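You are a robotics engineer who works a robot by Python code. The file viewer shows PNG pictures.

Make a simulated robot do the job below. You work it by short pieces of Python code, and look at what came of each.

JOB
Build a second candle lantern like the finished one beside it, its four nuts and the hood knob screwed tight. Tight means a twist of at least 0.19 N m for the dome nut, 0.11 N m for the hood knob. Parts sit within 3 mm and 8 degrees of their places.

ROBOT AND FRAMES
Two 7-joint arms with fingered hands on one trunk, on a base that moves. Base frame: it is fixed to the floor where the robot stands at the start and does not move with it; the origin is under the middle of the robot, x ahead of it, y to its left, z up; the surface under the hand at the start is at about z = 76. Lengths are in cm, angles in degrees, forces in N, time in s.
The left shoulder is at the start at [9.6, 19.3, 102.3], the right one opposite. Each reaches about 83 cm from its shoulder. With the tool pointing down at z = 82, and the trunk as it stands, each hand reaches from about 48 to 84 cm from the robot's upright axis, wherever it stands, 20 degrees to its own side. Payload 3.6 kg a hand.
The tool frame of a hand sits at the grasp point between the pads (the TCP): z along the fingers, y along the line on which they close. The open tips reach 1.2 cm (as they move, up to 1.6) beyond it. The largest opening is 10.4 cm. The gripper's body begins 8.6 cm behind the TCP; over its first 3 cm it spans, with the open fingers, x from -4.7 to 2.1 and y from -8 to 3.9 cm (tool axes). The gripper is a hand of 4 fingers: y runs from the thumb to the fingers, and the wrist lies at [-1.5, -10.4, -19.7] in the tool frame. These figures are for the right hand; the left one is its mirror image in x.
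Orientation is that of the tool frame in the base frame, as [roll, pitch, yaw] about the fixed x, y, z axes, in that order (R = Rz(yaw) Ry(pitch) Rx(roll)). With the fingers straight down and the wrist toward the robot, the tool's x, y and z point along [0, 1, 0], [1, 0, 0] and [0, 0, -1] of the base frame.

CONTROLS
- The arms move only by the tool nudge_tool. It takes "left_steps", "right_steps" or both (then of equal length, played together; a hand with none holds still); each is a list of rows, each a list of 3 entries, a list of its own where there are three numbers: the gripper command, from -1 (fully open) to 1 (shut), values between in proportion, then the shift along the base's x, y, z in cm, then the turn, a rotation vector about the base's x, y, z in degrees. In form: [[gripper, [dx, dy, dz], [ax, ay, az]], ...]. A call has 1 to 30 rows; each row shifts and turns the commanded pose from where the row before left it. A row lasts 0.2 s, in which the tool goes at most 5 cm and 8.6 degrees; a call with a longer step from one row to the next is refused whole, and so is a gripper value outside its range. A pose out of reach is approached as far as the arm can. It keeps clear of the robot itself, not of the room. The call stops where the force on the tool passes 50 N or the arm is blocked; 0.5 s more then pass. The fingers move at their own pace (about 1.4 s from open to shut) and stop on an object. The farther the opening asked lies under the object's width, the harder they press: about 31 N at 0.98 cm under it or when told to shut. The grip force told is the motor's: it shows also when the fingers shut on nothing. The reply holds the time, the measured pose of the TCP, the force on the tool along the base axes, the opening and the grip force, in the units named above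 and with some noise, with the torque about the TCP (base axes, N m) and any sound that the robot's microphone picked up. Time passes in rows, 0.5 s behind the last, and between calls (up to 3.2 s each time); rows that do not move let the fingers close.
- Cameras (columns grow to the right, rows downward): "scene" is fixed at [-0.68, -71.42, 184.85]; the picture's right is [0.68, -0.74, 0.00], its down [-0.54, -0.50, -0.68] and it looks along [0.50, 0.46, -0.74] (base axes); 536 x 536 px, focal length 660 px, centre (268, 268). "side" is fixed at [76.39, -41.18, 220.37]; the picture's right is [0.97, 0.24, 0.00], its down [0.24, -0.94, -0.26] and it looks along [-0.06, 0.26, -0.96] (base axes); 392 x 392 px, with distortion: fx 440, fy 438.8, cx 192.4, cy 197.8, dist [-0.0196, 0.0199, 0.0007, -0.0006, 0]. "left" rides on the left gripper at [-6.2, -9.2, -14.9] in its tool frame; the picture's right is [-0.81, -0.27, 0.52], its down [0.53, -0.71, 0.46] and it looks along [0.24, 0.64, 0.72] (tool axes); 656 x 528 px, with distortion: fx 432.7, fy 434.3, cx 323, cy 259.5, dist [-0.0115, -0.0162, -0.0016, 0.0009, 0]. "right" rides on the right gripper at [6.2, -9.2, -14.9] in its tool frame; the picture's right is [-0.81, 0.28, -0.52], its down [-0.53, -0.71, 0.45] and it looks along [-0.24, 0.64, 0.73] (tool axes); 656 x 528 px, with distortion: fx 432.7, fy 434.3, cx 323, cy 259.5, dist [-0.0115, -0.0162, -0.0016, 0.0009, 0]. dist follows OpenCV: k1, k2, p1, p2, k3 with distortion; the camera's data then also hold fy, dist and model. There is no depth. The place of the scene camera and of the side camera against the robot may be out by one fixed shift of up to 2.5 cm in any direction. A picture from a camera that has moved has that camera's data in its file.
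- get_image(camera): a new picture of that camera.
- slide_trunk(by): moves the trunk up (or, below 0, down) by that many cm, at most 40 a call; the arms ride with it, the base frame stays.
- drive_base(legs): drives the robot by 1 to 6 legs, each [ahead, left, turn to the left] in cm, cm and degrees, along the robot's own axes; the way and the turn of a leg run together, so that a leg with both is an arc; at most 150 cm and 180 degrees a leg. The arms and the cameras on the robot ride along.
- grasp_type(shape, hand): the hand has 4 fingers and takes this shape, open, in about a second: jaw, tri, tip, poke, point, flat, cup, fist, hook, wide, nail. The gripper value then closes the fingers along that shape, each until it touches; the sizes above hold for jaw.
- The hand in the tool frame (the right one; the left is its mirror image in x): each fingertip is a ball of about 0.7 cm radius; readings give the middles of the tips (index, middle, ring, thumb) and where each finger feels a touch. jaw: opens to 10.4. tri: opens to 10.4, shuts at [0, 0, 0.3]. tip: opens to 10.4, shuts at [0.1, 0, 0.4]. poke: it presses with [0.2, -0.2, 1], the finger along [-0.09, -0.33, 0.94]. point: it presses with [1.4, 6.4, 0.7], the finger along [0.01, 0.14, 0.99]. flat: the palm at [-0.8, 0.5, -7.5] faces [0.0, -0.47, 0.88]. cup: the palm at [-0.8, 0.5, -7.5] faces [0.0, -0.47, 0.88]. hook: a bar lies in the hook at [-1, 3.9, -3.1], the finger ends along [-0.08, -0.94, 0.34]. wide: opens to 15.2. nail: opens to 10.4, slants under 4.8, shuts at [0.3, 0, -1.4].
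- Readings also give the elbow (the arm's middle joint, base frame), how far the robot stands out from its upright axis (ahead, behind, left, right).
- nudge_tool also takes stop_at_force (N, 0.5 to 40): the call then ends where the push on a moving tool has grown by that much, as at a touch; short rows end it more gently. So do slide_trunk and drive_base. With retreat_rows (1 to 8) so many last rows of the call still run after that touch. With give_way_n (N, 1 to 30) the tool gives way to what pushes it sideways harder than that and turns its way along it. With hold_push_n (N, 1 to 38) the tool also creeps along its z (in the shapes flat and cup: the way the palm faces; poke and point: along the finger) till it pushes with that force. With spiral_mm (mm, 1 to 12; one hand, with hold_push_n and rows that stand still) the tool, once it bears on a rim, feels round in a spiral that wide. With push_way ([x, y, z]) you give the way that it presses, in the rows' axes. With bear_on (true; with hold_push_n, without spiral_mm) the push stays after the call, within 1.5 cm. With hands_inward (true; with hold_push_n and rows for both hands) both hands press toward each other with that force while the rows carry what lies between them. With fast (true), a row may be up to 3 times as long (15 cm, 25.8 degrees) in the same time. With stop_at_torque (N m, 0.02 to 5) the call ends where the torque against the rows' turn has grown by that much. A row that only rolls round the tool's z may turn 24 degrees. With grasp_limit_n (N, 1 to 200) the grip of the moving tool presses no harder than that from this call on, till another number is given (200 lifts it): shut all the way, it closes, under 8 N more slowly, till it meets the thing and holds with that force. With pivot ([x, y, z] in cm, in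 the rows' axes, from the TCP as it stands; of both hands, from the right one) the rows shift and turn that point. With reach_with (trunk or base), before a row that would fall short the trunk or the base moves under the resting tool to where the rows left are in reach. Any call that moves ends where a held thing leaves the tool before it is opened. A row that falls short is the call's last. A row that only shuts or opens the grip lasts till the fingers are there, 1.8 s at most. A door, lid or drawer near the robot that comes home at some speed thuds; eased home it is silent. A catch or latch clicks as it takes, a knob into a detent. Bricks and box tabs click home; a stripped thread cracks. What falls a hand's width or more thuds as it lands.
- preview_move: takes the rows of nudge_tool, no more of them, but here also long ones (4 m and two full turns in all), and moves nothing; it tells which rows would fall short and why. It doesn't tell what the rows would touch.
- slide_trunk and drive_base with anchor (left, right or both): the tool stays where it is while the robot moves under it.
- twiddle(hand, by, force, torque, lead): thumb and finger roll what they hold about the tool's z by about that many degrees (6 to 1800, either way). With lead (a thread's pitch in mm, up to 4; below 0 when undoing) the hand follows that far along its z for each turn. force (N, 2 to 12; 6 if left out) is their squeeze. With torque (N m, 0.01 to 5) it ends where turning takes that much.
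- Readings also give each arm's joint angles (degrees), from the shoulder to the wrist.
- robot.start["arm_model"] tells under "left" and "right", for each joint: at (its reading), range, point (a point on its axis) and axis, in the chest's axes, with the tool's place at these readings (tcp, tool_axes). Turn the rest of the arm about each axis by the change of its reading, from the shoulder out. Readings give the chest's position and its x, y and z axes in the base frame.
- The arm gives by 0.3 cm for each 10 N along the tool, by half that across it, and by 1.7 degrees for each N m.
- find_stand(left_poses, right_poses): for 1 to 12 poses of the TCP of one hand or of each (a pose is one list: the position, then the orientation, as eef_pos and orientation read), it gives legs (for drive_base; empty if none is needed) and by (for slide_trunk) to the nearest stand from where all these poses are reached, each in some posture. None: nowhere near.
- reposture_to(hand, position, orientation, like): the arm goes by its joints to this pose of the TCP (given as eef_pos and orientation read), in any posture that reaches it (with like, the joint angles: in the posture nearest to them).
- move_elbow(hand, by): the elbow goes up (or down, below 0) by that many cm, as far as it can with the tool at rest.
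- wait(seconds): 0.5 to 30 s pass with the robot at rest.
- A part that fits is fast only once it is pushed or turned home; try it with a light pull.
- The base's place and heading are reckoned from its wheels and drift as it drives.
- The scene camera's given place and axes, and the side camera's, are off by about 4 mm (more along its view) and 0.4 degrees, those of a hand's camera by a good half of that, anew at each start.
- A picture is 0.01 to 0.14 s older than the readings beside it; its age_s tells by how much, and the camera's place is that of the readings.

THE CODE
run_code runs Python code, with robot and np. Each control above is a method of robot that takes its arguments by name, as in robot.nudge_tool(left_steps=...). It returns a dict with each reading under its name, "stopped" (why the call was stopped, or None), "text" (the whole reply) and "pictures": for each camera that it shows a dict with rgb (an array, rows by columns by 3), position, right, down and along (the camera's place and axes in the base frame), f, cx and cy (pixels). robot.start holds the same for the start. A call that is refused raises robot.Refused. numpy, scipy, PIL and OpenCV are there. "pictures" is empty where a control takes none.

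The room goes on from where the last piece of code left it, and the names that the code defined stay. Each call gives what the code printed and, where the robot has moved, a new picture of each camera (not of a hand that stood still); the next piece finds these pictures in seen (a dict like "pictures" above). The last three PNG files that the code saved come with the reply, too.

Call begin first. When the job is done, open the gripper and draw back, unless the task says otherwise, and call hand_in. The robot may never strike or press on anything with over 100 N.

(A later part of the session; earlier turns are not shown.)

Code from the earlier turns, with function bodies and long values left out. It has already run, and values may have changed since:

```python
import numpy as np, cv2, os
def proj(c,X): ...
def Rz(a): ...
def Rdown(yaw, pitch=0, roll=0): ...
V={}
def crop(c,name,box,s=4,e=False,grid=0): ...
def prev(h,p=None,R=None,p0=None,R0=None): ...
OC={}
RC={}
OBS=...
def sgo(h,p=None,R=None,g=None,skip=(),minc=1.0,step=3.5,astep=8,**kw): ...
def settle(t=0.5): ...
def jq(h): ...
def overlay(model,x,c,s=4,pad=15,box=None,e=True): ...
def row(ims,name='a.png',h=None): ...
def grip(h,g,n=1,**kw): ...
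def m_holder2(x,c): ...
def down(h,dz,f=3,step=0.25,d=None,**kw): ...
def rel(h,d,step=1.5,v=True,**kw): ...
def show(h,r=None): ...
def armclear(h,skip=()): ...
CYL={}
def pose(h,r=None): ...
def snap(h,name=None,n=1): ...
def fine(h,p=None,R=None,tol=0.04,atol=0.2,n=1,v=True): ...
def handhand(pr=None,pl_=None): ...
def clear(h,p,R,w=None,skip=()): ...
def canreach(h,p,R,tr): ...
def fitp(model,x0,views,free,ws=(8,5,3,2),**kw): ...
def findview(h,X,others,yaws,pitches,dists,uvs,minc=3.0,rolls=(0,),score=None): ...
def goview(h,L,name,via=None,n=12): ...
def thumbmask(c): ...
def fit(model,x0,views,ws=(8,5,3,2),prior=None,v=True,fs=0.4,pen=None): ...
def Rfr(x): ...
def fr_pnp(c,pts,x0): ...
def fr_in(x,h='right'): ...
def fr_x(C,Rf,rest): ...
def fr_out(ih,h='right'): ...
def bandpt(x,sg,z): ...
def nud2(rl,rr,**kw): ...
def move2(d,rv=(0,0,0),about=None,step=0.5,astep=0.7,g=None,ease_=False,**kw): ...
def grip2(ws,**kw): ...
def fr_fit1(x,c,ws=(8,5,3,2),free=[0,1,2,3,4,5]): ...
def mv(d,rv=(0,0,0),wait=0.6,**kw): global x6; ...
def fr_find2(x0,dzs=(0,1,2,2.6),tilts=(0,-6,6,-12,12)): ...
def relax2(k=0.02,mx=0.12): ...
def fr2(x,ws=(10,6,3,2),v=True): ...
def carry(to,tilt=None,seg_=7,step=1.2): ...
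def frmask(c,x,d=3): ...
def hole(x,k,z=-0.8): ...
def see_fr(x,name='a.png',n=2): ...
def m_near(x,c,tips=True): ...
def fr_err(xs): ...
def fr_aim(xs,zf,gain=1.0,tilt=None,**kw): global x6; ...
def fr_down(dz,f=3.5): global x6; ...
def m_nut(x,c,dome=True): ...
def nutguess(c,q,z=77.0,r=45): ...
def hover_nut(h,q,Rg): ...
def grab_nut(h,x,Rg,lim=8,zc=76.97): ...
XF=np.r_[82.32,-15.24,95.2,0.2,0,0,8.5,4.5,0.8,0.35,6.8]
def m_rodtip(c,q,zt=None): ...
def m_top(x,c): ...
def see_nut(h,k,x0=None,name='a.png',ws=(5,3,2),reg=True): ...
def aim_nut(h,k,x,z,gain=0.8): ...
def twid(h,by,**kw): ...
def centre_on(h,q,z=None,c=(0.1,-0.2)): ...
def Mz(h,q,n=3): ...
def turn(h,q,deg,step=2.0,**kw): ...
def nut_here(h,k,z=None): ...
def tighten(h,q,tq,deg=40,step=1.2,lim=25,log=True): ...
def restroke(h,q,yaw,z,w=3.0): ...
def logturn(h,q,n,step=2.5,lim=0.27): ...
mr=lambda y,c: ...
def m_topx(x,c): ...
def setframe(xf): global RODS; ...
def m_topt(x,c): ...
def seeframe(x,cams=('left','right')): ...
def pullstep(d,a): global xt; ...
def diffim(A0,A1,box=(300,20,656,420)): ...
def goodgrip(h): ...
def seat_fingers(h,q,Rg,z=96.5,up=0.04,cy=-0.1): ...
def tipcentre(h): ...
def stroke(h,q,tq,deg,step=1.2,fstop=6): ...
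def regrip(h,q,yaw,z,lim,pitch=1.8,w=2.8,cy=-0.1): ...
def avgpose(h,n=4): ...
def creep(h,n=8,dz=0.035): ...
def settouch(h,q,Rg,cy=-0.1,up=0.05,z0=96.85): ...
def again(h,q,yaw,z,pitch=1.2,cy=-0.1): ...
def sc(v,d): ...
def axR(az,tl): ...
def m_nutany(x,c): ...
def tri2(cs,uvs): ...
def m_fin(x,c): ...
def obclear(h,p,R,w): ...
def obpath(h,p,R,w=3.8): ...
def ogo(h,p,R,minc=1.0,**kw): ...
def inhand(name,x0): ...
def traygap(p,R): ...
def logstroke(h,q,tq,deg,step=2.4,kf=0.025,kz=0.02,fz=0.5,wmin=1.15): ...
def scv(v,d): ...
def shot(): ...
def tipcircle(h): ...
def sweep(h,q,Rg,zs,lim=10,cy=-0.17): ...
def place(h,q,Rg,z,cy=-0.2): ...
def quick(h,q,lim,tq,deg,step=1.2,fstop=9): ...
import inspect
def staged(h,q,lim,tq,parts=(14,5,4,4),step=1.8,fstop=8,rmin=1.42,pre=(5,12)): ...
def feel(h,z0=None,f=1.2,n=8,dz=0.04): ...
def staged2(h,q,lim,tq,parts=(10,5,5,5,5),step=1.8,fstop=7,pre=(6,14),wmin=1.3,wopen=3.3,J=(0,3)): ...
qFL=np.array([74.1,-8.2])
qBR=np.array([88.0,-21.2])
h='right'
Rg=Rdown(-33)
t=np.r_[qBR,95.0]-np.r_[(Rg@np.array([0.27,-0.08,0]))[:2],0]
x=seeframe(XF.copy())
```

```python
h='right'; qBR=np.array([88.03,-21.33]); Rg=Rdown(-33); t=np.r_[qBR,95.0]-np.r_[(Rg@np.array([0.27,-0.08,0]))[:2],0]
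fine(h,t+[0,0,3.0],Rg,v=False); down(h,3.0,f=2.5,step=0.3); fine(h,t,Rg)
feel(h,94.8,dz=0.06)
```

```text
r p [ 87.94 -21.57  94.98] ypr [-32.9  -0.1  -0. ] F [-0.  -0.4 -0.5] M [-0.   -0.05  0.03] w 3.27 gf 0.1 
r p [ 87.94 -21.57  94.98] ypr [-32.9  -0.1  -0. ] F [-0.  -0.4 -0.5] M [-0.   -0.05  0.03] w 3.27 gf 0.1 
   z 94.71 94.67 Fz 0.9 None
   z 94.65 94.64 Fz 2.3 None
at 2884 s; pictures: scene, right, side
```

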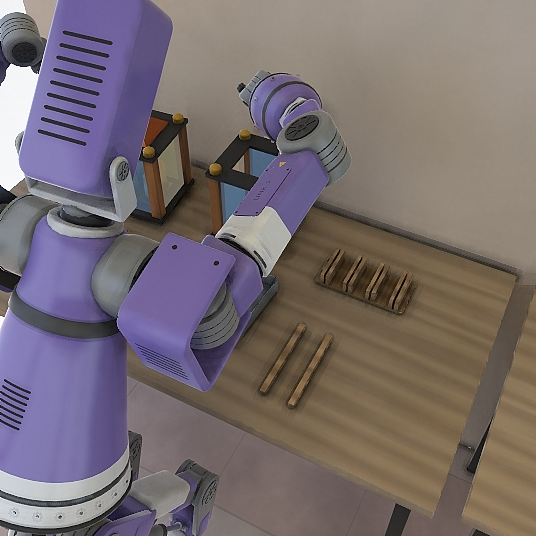

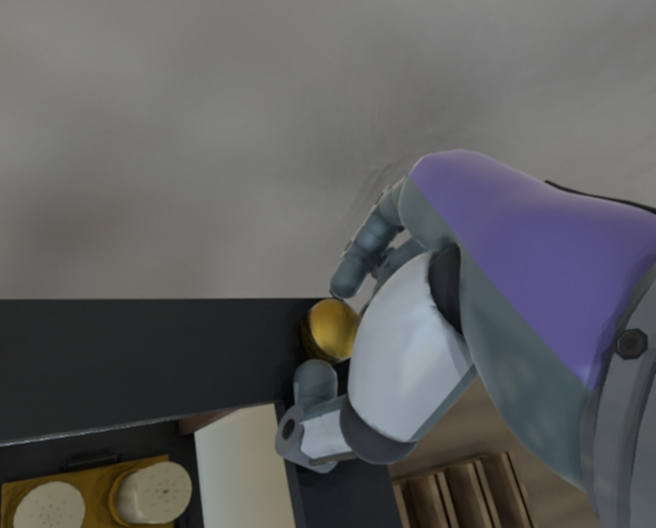

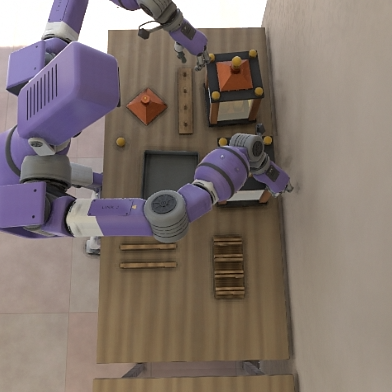

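```python
h='right'; t[2]=95.1; fine(h,t+[0,0,0.3],Rg,v=False); fine(h,t,Rg)
grip(h,1.0,grasp_limit_n=5); r=settle(0.5); show(h); print([r['right_fingertips'][j] for j in (0,3)])
b=snap('right','U2',2); row([crop(b,None,[280,270,380,410],5,True)],'a.png')
```

```text
r p [ 87.94 -21.61  95.09] ypr [-33.1   0.1   0. ] F [ 0.   0.4 -0.6] M [-0.    0.03  0.  ] w 3.3 gf 0.1 
r p [ 87.94 -21.61  95.09] ypr [-33.1   0.1   0. ] F [-0.2  0.1  0.3] M [-0.01  0.03  0.02] w 1.98 gf 5.2 touch [[0.17, 1.2, -1.37], None, None, [0.21, -1.28, -1.47]]
[[0.22, 1.59, -1.38], [0.2, -1.89, -1.44]]
at 2888 s; pictures: scene, right, side, a.png
```

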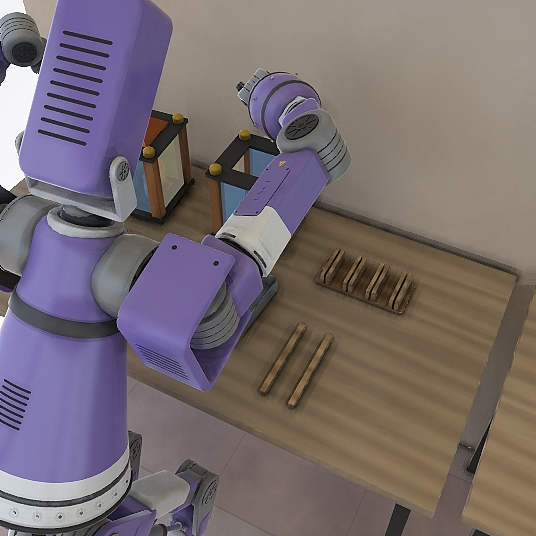

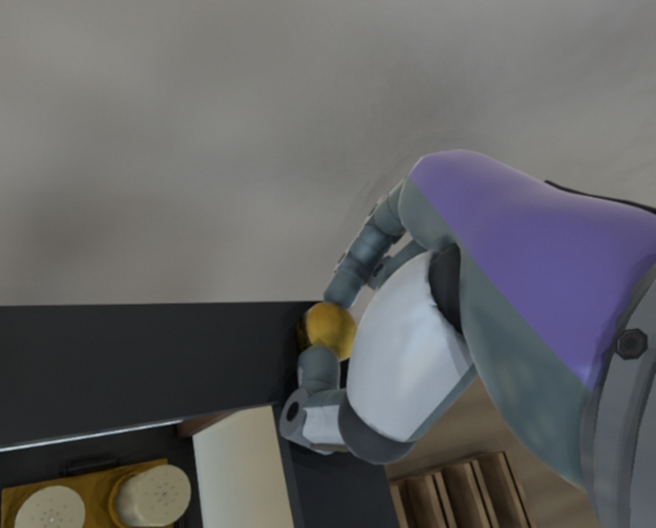

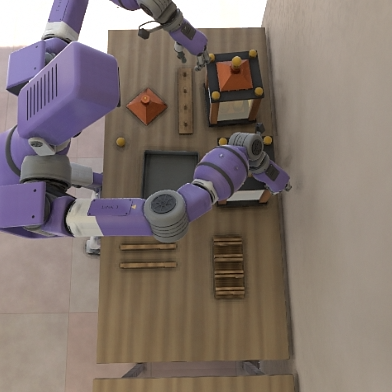

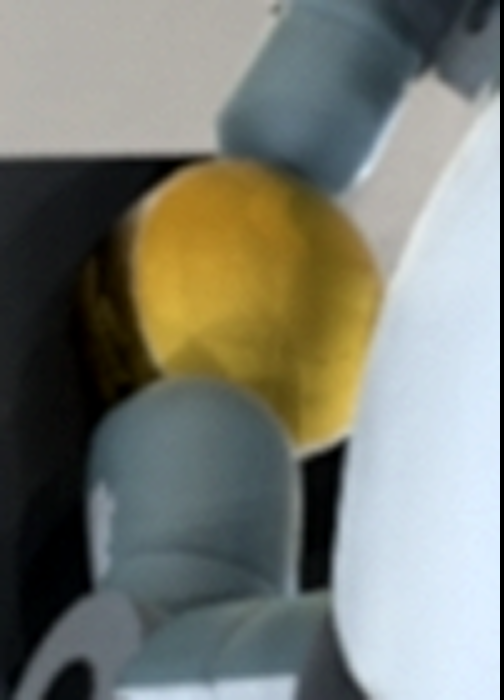

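```python
p,R=pose(h); qBR=(p+R@np.array([0.22,-0.1,0]))[:2]; print(qBR)
staged2(h,qBR,20,0.235,parts=(8,4,3,3,3,3,3),pre=(11,16))
```

```text
[ 87.97 -21.37]
r p [ 87.9  -21.64  95.12] ypr [-33.2   0.2   0.1] F [-3.5 -1.7  1.4] M [ 0.07 -0.01 -0.13] w 1.75 gf 20.5 touch [[0.56, 1.17, -1.05], None, None, [0.09, -1.35, -1.14]]
   [[0.51, 1.57, -1.29], [0.4, -1.83, -1.47]]
  turned -8.0 m -0.004 Ftool [-0.5 -1.2 -1.4] z 95.13 w 1.76 gf 19.5 [[0.63, 1.6, -1.3], [0.26, -1.73, -1.52]] [[0.61, 1.08, -0.86], [-0.03, -1.28, -1.22]]
  turned -11.9 m 0.078 Ftool [-0.  -0.7 -0. ] z 95.15 w 1.72 gf 20.4 [[0.63, 1.6, -1.3], [0.11, -1.73, -1.52]] [[0.35, 1.14, -0.88], [0.07, -1.24, -1.19]]
  turned -14.8 m 0.195 Ftool [-0.4 -2.3 -2. ] z 95.16 w 1.71 gf 19.7 [[0.63, 1.6, -1.3], [0.17, -1.69, -1.43]] [[0.36, 1.21, -0.84], [0.16, -1.28, -1.11]]
  turned -17.8 m 0.25 Ftool [ 1.3 -0.6 -1.8] z 95.17 w 1.71 gf 20.2 [[0.63, 1.6, -1.3], [0.17, -1.69, -1.43]] [[0.36, 1.17, -0.85], [0.28, -1.24, -1.14]]
  held 0.235
r p [ 87.91 -21.53  95.17] ypr [-51.1   0.2   0.1] F [-0.3 -0.4 -0.3] M [-0.02 -0.    0.  ] w 3.39 gf 0.0
at 2898 s; pictures: scene, right, side
```

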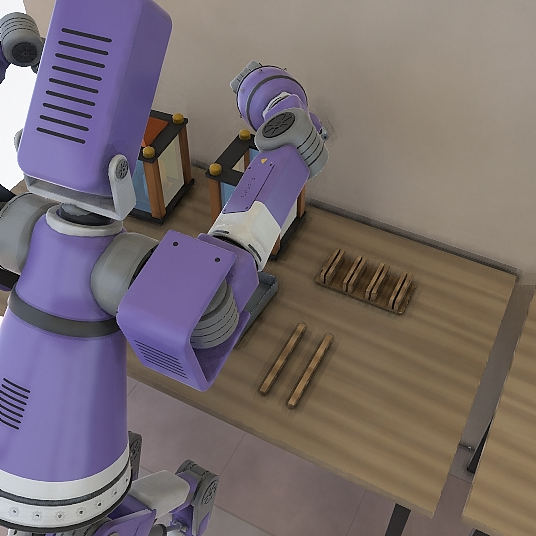

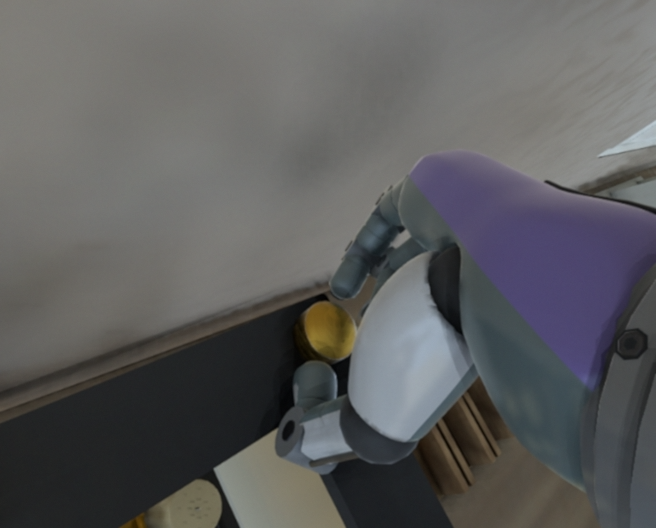

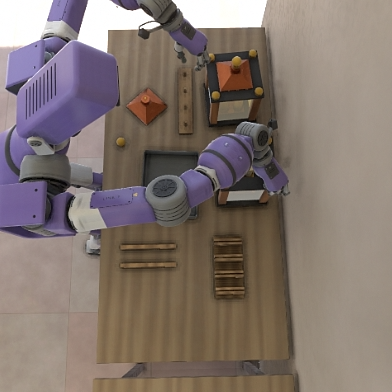

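```python
h='right'; rel(h,[0,0,0.4],v=False); turn(h,qBR,14,3.0,stop_at_force=4); Rg=Rdown(-37); qBR=np.array([87.93,-21.36])
t=np.r_[qBR,95.1]-np.r_[(Rg@np.array([0.25,-0.08,0]))[:2],0]; fine(h,t+[0,0,0.3],Rg,v=False); fine(h,t,Rg)
staged2(h,qBR,20,0.26,parts=(8,3,3,2,2,2,2),pre=(5,11,16))
```

```text
r p [ 87.85 -21.62  95.12] ypr [-37.   0.   0.] F [ 0.2  0.8 -0.9] M [ 0.   -0.02  0.01] w 3.39 gf 0.0 
r p [ 87.87 -21.64  95.16] ypr [-37.1  -0.    0.1] F [ 1.4 -0.5 -0.2] M [0.05 0.09 0.03] w 1.73 gf 20.5 touch [[0.14, 1.21, -1.3], None, None, [0.11, -1.31, -1.11]]
   [[0.3, 1.56, -1.28], [0.32, -1.78, -1.47]]
  turned -8.0 m 0.071 Ftool [1.6 3.5 0.4] z 95.16 w 1.73 gf 20.2 [[0.3, 1.56, -1.28], [0.09, -1.8, -1.57]] [[0.14, 1.26, -0.99], [0.03, -1.26, -1.29]]
  turned -10.8 m 0.183 Ftool [ 4.   3.1 -0.6] z 95.17 w 1.72 gf 20.3 [[0.3, 1.56, -1.28], [0.17, -1.71, -1.48]] [[0.07, 1.18, -0.98], [0.01, -1.31, -1.28]]
  turned -13.7 m 0.202 Ftool [ 3.1  3.  -2.1] z 95.18 w 1.72 gf 19.9 [[0.47, 1.67, -1.3], [0.21, -1.84, -1.45]] [[0.24, 1.17, -1.02], [0.15, -1.36, -1.22]]
  turned -15.7 m 0.221 Ftool [ 2.6  2.6 -2.5] z 95.18 w 1.73 gf 19.7 [[0.47, 1.67, -1.3], [0.11, -1.84, -1.48]] [[0.24, 1.24, -0.92], [0.33, -1.22, -1.23]]
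  turned -17.7 m 0.219 Ftool [ 1.8  2.4 -1.4] z 95.18 w 1.73 gf 19.6 [[0.47, 1.67, -1.3], [0.11, -1.84, -1.48]] [[0.18, 1.18, -0.91], [0.32, -1.29, -1.02]]
  turned -19.7 m 0.228 Ftool [ 1.   2.5 -2.3] z 95.18 w 1.73 gf 19.8 [[0.47, 1.67, -1.3], [0.11, -1.84, -1.48]] [[0.19, 1.27, -0.94], [0.34, -1.28, -1.13]]
  turned -21.7 m 0.06 Ftool [-5.   1.7 -3.6] z 95.17 w 1.75 gf 20.2 [[0.93, 1.44, -1.43], [0.36, -1.84, -1.56]] [[0.69, 1.12, -1.06], [0.6, -1.33, -1.08]]
r p [ 87.69 -21.68  95.19] ypr [-58.9  -0.2  -0.1] F [-0.   0.1  0.3] M [ 0.01 -0.    0.04] w 3.22 gf 0.1
at 2915 s; pictures: scene, right, side
```

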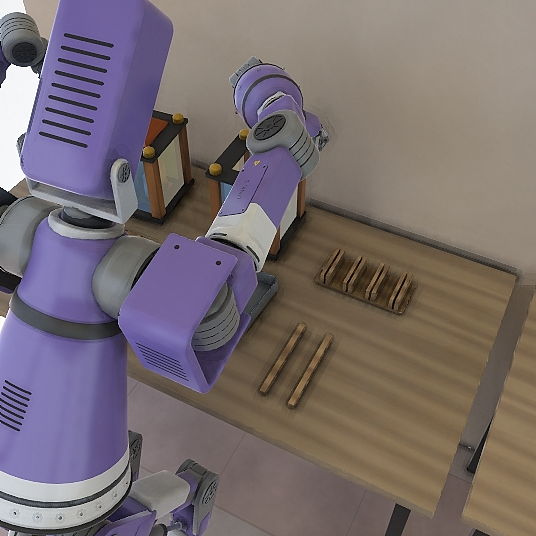

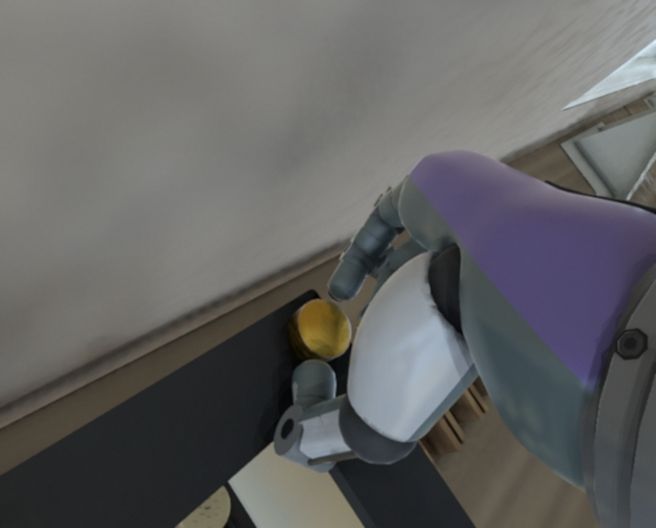

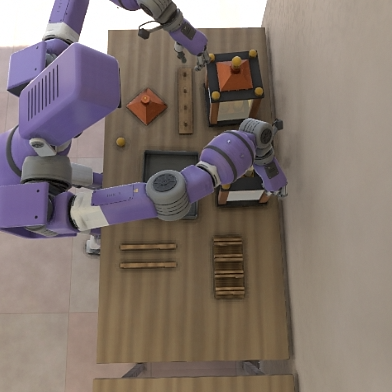

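```python
h='right'; rel(h,[0,0,4.5],v=False); sgo(h,[84,-20,102],Rdown(-30),minc=0.5,step=2)
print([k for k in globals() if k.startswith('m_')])
print(OBS); print(CYL)
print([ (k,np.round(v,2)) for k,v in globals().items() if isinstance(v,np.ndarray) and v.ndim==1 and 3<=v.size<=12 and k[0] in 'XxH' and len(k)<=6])
```

```text
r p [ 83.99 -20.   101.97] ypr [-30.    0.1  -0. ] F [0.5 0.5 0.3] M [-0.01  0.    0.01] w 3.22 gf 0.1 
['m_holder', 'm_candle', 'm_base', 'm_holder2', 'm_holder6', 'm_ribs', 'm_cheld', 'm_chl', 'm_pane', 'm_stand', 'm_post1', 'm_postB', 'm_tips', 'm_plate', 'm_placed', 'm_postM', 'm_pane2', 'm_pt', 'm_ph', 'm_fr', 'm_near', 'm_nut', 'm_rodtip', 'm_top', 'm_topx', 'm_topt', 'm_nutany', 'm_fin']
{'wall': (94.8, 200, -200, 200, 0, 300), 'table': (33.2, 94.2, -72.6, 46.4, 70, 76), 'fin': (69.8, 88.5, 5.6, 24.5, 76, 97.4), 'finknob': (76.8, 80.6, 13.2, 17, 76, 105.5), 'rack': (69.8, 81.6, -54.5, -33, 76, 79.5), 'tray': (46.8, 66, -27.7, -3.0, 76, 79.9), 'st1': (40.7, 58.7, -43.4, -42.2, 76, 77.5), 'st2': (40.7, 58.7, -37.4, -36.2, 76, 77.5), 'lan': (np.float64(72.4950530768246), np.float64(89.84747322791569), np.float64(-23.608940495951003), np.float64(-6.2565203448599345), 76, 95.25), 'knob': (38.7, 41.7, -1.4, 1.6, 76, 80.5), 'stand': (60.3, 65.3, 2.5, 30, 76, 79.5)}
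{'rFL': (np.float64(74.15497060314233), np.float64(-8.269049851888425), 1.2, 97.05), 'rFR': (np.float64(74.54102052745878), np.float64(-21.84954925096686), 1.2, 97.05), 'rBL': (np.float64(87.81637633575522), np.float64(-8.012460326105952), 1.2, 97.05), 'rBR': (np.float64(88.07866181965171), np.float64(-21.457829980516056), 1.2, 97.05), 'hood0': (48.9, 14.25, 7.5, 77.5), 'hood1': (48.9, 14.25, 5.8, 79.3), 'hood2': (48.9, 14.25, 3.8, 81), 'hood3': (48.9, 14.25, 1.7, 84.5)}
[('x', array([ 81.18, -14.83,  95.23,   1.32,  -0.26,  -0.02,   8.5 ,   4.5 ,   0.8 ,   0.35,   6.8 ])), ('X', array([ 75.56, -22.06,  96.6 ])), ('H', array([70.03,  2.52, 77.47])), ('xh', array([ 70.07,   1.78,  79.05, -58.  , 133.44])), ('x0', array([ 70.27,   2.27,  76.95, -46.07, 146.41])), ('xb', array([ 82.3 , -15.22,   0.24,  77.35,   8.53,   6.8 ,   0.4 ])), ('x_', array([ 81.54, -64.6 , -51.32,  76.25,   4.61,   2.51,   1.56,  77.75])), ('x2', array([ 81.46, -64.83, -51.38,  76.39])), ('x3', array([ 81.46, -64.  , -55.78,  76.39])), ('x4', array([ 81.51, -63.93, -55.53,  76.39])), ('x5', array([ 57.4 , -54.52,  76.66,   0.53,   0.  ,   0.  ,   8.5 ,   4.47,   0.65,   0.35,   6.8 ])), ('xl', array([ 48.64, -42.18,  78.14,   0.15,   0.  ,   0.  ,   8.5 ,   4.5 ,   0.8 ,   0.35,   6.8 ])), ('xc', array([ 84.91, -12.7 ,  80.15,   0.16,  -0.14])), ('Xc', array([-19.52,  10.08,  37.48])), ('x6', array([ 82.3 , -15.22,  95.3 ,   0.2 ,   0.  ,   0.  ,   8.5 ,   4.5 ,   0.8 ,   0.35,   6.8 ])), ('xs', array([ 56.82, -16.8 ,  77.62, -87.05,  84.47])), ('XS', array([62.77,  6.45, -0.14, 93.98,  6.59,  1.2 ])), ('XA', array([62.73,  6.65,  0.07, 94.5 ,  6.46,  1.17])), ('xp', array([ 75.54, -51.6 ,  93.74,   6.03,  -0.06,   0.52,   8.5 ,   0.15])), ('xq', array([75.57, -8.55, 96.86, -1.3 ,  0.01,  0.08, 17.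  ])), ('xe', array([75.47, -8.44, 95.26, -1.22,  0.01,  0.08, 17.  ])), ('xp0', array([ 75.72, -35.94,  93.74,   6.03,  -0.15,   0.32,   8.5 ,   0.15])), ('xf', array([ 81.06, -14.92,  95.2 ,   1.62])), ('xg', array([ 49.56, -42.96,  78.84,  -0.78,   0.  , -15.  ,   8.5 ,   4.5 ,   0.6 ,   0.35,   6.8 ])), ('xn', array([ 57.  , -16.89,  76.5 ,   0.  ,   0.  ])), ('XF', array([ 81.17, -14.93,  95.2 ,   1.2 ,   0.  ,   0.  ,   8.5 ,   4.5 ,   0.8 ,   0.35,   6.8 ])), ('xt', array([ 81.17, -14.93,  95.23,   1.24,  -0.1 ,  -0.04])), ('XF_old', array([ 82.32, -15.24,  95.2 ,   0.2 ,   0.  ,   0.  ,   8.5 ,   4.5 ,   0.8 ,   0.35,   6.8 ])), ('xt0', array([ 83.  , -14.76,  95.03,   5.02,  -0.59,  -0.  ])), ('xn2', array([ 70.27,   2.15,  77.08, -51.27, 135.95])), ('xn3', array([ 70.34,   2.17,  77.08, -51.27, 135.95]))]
at 2918 s; pictures: scene, right, side
```

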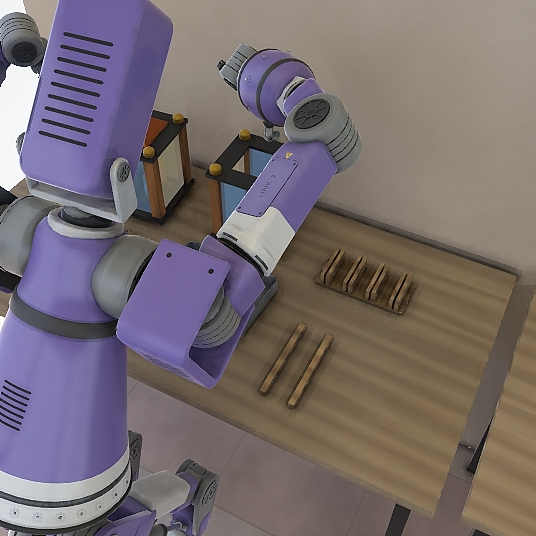

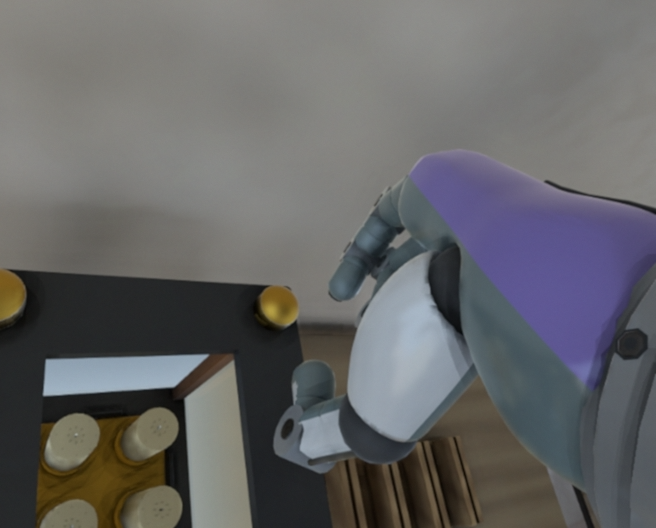

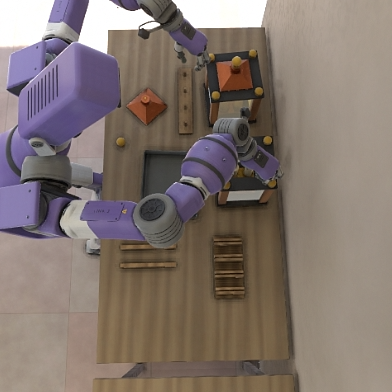

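```python
L=findview('right',[81.2,-14.9,79],[pose('left')],[-30,-15,0,15,30],[-30,-20,-10,0],[30,33,36],[(140,380),(140,300),(170,400)],minc=2.5,rolls=(0,-10,10,-20,20),score=lambda v,d:100*(1-abs(v[2]))+0.05*d)
for l in L[:60]:
    if canreach('right',l[1],l[2],13.6): print(round(l[0],2),l[1].round(1),l[3])
```

```text
8.1 [ 81.9 -28.   94.2] (-30, -30, 20, 36, (140, 380), 2.5, 36.4)
8.2 [ 82.8 -27.2  91.3] (0, -30, 20, 33, (140, 300), 2.7, 35.8)
8.35 [ 79.4 -28.3  94.1] (-15, -30, 20, 36, (140, 300), 3.3, 35.8)
8.35 [ 82.9 -28.3  94.1] (0, -30, 20, 36, (140, 300), 3.8, 36.9)
8.54 [ 79.4 -15.2  99. ] (-30, 0, -10, 36, (140, 380), 2.7, 11.0)
8.54 [ 79.5 -15.6  99. ] (-15, 0, -10, 36, (140, 380), 2.7, 11.6)
8.54 [ 79.7 -16.1  99. ] (0, 0, -10, 36, (140, 380), 2.7, 13.8)
8.54 [ 80.1 -16.4  99. ] (15, 0, -10, 36, (140, 380), 2.7, 17.0)
8.54 [ 80.5 -16.6  99. ] (30, 0, -10, 36, (140, 380), 2.7, 20.5)
8.74 [ 80.6 -27.2  91.4] (0, -20, 20, 33, (140, 300), 2.7, 34.1)
8.89 [ 76.8 -27.6  94.2] (-15, -20, 20, 36, (140, 300), 2.6, 33.0)
8.89 [ 80.2 -28.3  94.2] (0, -20, 20, 36, (140, 300), 3.8, 35.1)
8.89 [ 83.7 -28.1  94.2] (15, -20, 20, 36, (140, 300), 2.9, 36.7)
12.11 [ 78.4 -27.2  91.1] (0, -10, 20, 33, (140, 300), 2.7, 33.3)
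12.26 [ 77.6 -28.3  93.8] (0, -10, 20, 36, (140, 300), 3.8, 34.3)
12.26 [ 81.2 -28.8  93.8] (15, -10, 20, 36, (140, 300), 3.5, 36.9)
13.57 [ 78.8 -13.6  98.9] (30, 0, -20, 36, (140, 380), 2.6, 15.9)
13.57 [ 81.1 -12.1  98.9] (-30, 0, -20, 36, (140, 380), 2.6, 8.5)
13.57 [ 79.7 -12.6  98.9] (0, 0, -20, 36, (140, 380), 2.6, 7.9)
13.57 [ 79.2 -13.   98.9] (15, 0, -20, 36, (140, 380), 2.6, 11.4)
18.2 [ 76.4 -27.2  90.5] (0, 0, 20, 33, (140, 300), 2.7, 33.4)
18.2 [ 79.7 -28.1  90.5] (15, 0, 20, 33, (140, 300), 2.9, 36.8)
18.35 [ 75.1 -28.3  93. ] (0, 0, 20, 36, (140, 300), 3.8, 34.4)
18.35 [ 78.8 -29.4  93. ] (15, 0, 20, 36, (140, 300), 4.2, 37.9)
18.35 [ 82.6 -29.5  93. ] (30, 0, 20, 36, (140, 300), 3.4, 40.8)
at 2918 s; pictures: none, as the robot has not moved
```

```python
h='right'
for y,pi in [(-30,-18),(-20,-18),(-10,-15),(-30,-12)]:
    R=Rdown(y,pi); p=np.array([81,-14.6,117.5])-R@OC[h]; d=RC[h]@R.T@np.array([0,0,-1.]); print(y,pi,p.round(1),(323+432.7*d[0]/d[2]).round(),(259.5+434*d[1]/d[2]).round(),canreach(h,p,R,13.6),clear(h,p,R),prev(h,p,R)[:25])
```

```text
-30 -18 [ 81.5 -22.  100.5] 125.0 363.0 1 (3.3, 'rBR') every row is in reach
rig
-20 -18 [ 82.8 -21.8 100.5] 125.0 363.0 1 (2.4, 'rBR') every row is in reach
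rig
-10 -15 [ 84.8 -21.5 100.8] 109.0 387.0 1 (2.1, 'rBR') every row is in reach
rig
-30 -12 [ 83.  -22.9 101.1] 93.0 413.0 1 (3.5, 'rBR') every row is in reach
rig
at 2918 s; pictures: scene, side
```

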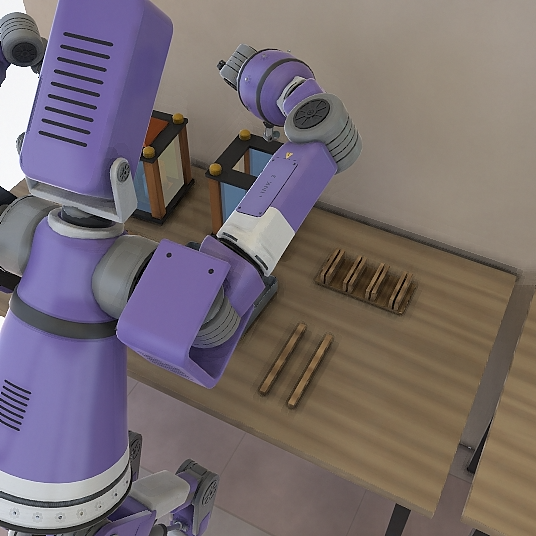

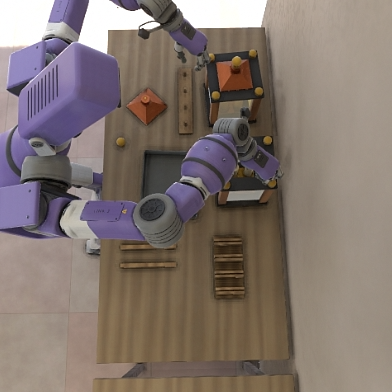

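```python
R=Rdown(-30,-18); p=np.array([81,-14.6,117.5])-R@OC[h]; sgo(h,p,R,step=1.5,astep=5); print(armclear(h))
c=thumbmask(snap(h,'I0',3))
xf=fit(m_topx,[81.15,-14.85,95.2,1.3],[c],ws=(6,4,3,2),prior=[1,1,.05,3])
xh=fitp(m_holder2,[81.15,-14.85,77.6,1.3],[c],[0,1,3],ws=(5,3,2))
row([overlay(m_holder2,xh,c,5,pad=35),crop(c,None,[40,280,210,450],5,True)],'a.png')
```

```text
r p [ 81.47 -21.99 100.52] ypr [-30.  -18.   -0.1] F [ 0.4 -0.1 -0.5] M [0.02 0.   0.01] w 3.22 gf 0.0 
(15.9, 'wall')
fit [ 81.07 -14.8   95.31   1.33] inliers ['57/57'] med 0.19
fit [ 81.06 -14.49   2.16] inliers ['32/56'] med 0.75
at 2919 s; pictures: scene, right, side, a.png
```

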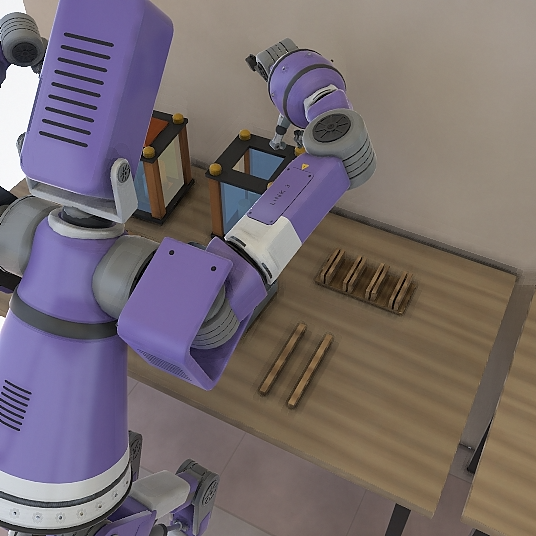

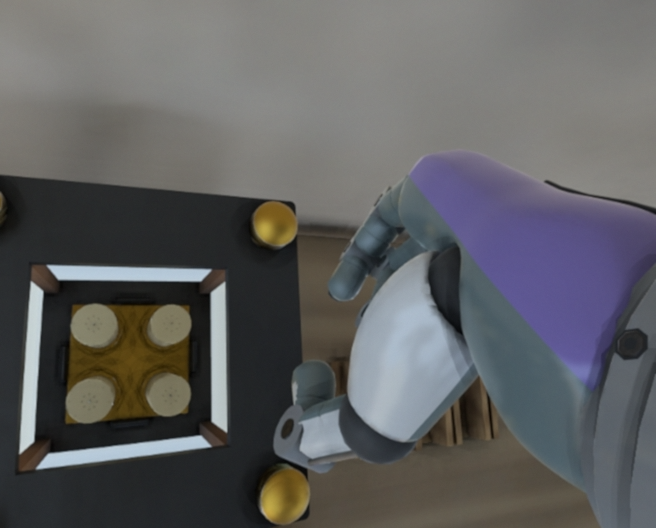

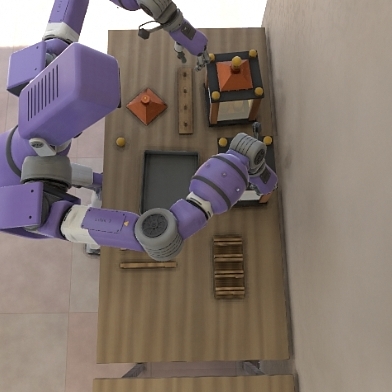

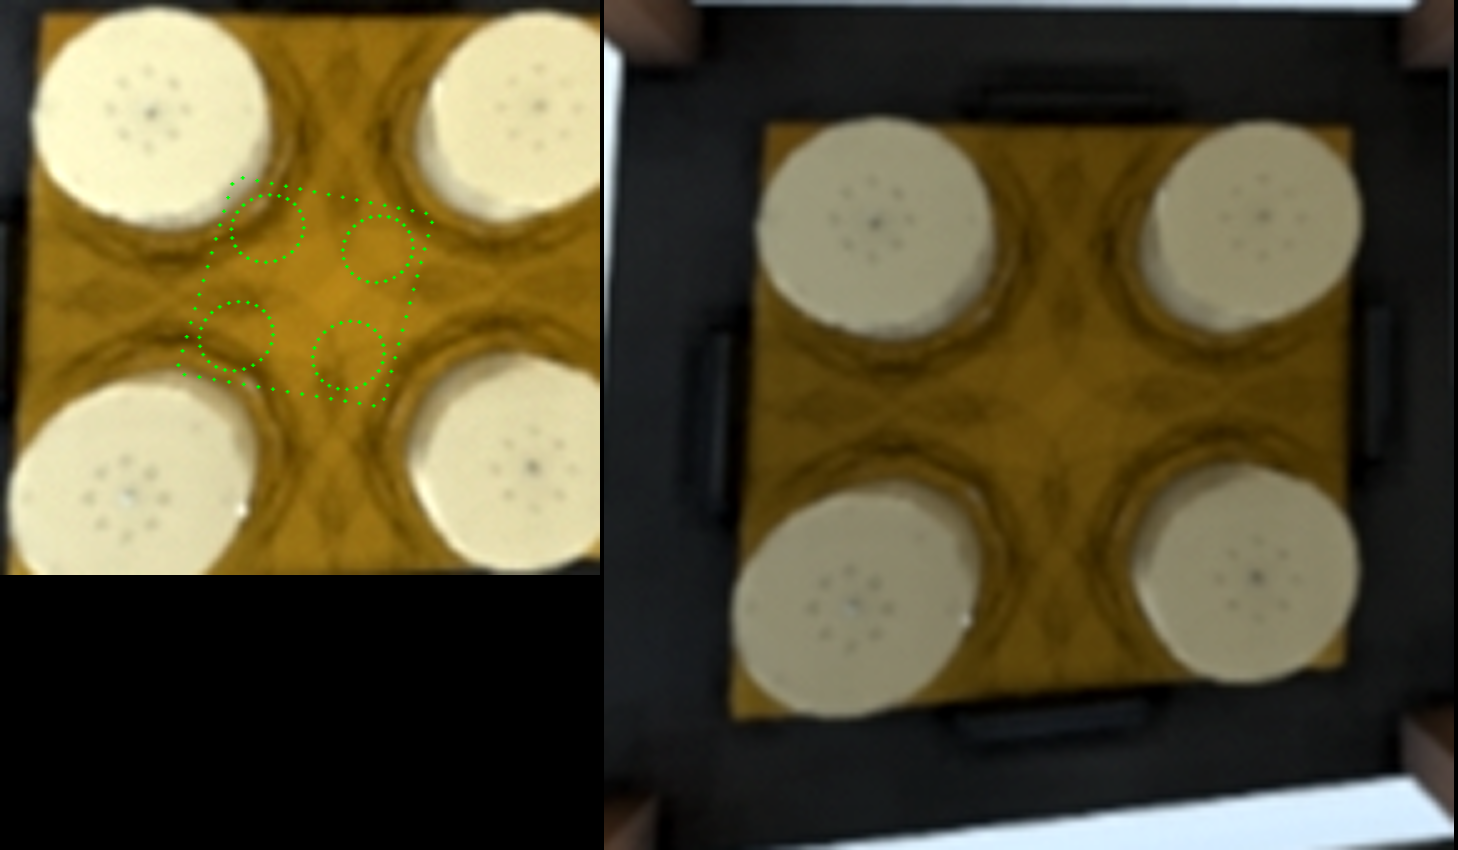

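```python
xh=fitp(m_holder2,[81.15,-14.85,1.3,77.6],[c],[0,1,2,3],ws=(5,3,2))
row([overlay(m_holder2,xh,c,5,pad=15)],'a.png')
ims=[]
for k in ('H0','H1','S0','S1'):
    cc=V[k]; uv=proj(cc,np.array([48.9,14.25,80]))[0]; print(k,uv,np.round(cc['position'],1))
    b=[int(uv[0]-110),int(uv[1]-110),int(uv[0]+110),int(uv[1]+110)]
    if min(b)>=0 and b[2]<656 and b[3]<528: ims.append(crop(cc,None,b,3,False))
    else: ims.append(cv2.resize(cc['rgb'],(656,528)))
row(ims[:2],'b.png'); row(ims[2:],'c.png')
```

```text
fit [ 81.03 -14.93   0.88  77.77] inliers ['62/95'] med 0.56
H0 [ 55.94 121.05] [41.4  2.8 95.1]
H1 [ 59.49 160.66] [41.1  2.9 97.5]
S0 [632.69 632.69] [ 47.3   9.8 110.9]
S1 [450.12 409.61] [ 43.   22.4 107.9]
at 2919 s; pictures: a.png, b.png, c.png
```

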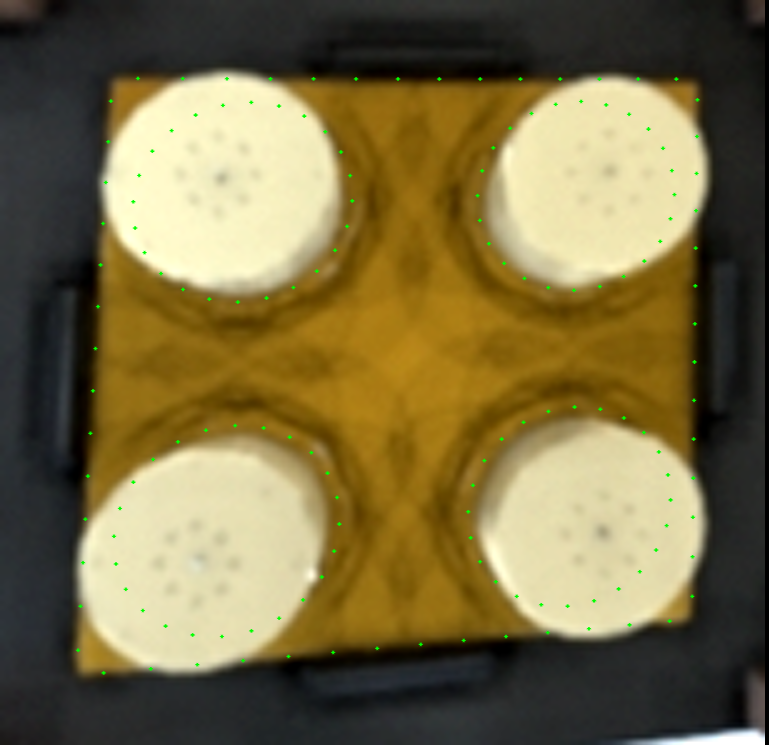

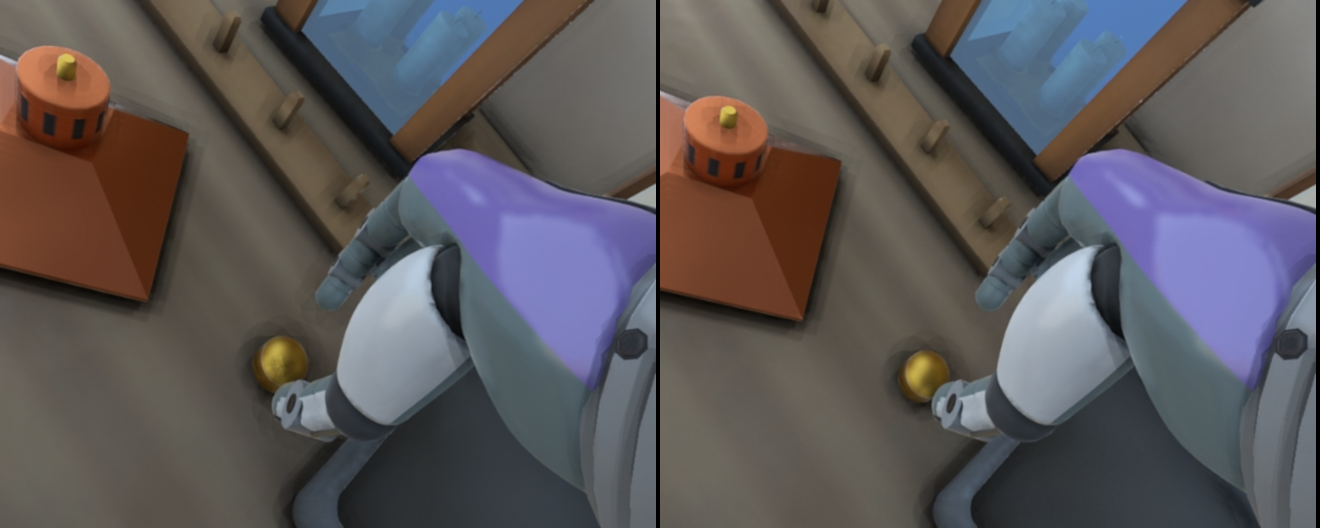

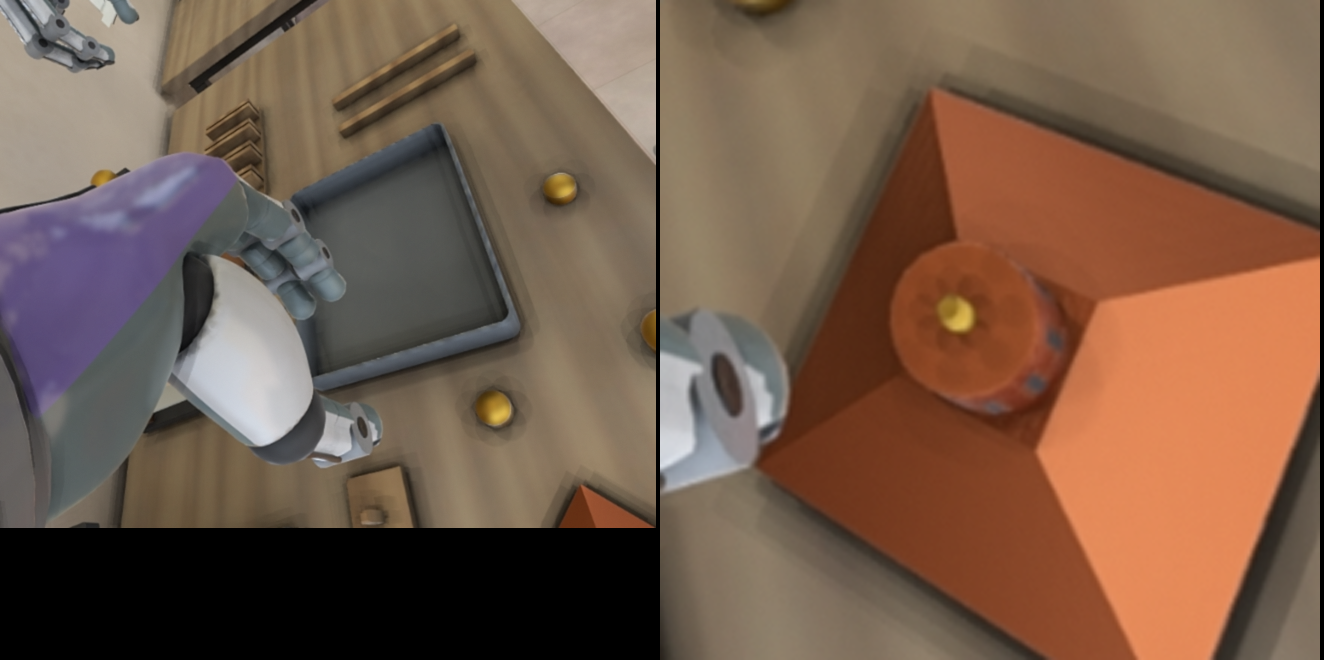

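```python
h='right'; sgo(h,[76,-30,104],Rdown(10),step=2.5); print(armclear(h),jq(h))
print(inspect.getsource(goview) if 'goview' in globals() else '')
XH=np.array([48.9,14.25,80.])
for tr in (13.6,24.6):
    print('tr',tr,[(y,canreach('left',[48.9,14.25,82.3],Rdown(y),tr),canreach('left',[48.9,14.25,88],Rdown(y),tr)) for y in (-45,-20,0,20,45,70)])
    print('   knob',[(y,canreach('left',[40.1,0.3,79],Rdown(y),tr),canreach('right',[40.1,0.3,79],Rdown(y),tr)) for y in (-90,-60,-30,0,30,60,90)])
L=findview('left',XH,[pose('right')],[-120,-90,-60,-30,0,30],[-20,0,20,40],[22,26],[(490,330),(490,200)],minc=3,score=lambda v,d:d+20*abs(abs(v[2])-0.6))
n=0
for l in L:
    if canreach('left',l[1],l[2],13.6):
        print(round(l[0],1),l[1].round(1),l[3],(l[1]+l[2]@OC['left']).round(1)); n+=1
        if n>25: break
```

```text
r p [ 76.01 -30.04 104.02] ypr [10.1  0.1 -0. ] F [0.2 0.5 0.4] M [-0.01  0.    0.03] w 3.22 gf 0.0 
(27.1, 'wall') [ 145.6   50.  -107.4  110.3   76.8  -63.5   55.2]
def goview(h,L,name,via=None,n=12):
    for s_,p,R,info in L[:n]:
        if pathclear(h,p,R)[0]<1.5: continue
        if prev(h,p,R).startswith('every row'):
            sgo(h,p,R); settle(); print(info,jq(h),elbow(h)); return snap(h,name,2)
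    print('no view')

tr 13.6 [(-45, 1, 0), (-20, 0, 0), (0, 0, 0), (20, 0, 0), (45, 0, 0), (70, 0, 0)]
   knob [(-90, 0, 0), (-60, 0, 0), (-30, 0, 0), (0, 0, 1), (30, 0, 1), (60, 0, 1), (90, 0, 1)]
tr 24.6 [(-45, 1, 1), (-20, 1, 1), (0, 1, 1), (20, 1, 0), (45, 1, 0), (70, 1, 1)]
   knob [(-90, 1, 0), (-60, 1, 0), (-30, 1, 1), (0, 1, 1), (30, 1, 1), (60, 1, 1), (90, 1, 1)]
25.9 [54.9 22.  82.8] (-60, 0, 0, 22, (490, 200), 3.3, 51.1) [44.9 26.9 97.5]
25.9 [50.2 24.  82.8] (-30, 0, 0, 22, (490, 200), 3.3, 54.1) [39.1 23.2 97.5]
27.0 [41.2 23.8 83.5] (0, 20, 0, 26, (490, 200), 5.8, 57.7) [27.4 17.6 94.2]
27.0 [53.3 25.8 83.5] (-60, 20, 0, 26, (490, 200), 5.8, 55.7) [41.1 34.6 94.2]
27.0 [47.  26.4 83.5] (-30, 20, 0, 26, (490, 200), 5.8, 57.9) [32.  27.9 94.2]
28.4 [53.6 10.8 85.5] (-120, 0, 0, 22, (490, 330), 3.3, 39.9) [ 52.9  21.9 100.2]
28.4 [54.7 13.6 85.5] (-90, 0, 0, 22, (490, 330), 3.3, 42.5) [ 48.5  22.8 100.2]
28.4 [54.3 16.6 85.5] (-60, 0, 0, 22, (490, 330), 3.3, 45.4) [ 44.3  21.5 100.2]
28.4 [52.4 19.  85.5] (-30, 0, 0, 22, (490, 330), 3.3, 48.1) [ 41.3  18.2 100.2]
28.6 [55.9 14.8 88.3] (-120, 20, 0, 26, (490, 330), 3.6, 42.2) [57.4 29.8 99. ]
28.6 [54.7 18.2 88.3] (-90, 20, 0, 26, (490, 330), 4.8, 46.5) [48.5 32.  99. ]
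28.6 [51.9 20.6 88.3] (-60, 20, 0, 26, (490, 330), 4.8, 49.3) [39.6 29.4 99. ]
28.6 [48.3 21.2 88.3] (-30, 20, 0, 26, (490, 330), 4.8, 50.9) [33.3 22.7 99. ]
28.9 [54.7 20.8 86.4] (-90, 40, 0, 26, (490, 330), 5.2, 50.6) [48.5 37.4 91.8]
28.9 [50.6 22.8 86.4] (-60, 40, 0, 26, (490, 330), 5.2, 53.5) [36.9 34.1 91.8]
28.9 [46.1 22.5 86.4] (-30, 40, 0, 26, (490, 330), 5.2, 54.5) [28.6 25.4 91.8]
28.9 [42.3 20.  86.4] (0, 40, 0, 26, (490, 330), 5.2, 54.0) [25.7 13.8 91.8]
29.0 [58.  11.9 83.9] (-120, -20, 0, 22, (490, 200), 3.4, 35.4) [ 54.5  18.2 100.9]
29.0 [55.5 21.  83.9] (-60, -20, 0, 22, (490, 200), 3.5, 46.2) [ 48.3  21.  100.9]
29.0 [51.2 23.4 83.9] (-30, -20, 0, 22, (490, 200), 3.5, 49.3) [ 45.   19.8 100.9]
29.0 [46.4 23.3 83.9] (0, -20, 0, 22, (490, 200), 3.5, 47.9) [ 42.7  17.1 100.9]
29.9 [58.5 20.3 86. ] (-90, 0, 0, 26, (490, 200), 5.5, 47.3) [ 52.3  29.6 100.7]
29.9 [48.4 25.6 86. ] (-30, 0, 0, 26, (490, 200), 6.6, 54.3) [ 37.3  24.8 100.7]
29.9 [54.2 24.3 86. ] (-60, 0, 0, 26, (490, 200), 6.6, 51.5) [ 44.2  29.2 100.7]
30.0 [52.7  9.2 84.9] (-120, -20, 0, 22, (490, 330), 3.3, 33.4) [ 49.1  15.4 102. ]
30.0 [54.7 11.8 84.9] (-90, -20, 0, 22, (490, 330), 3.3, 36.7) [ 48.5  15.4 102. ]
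at 2921 s; pictures: scene, right, side
```

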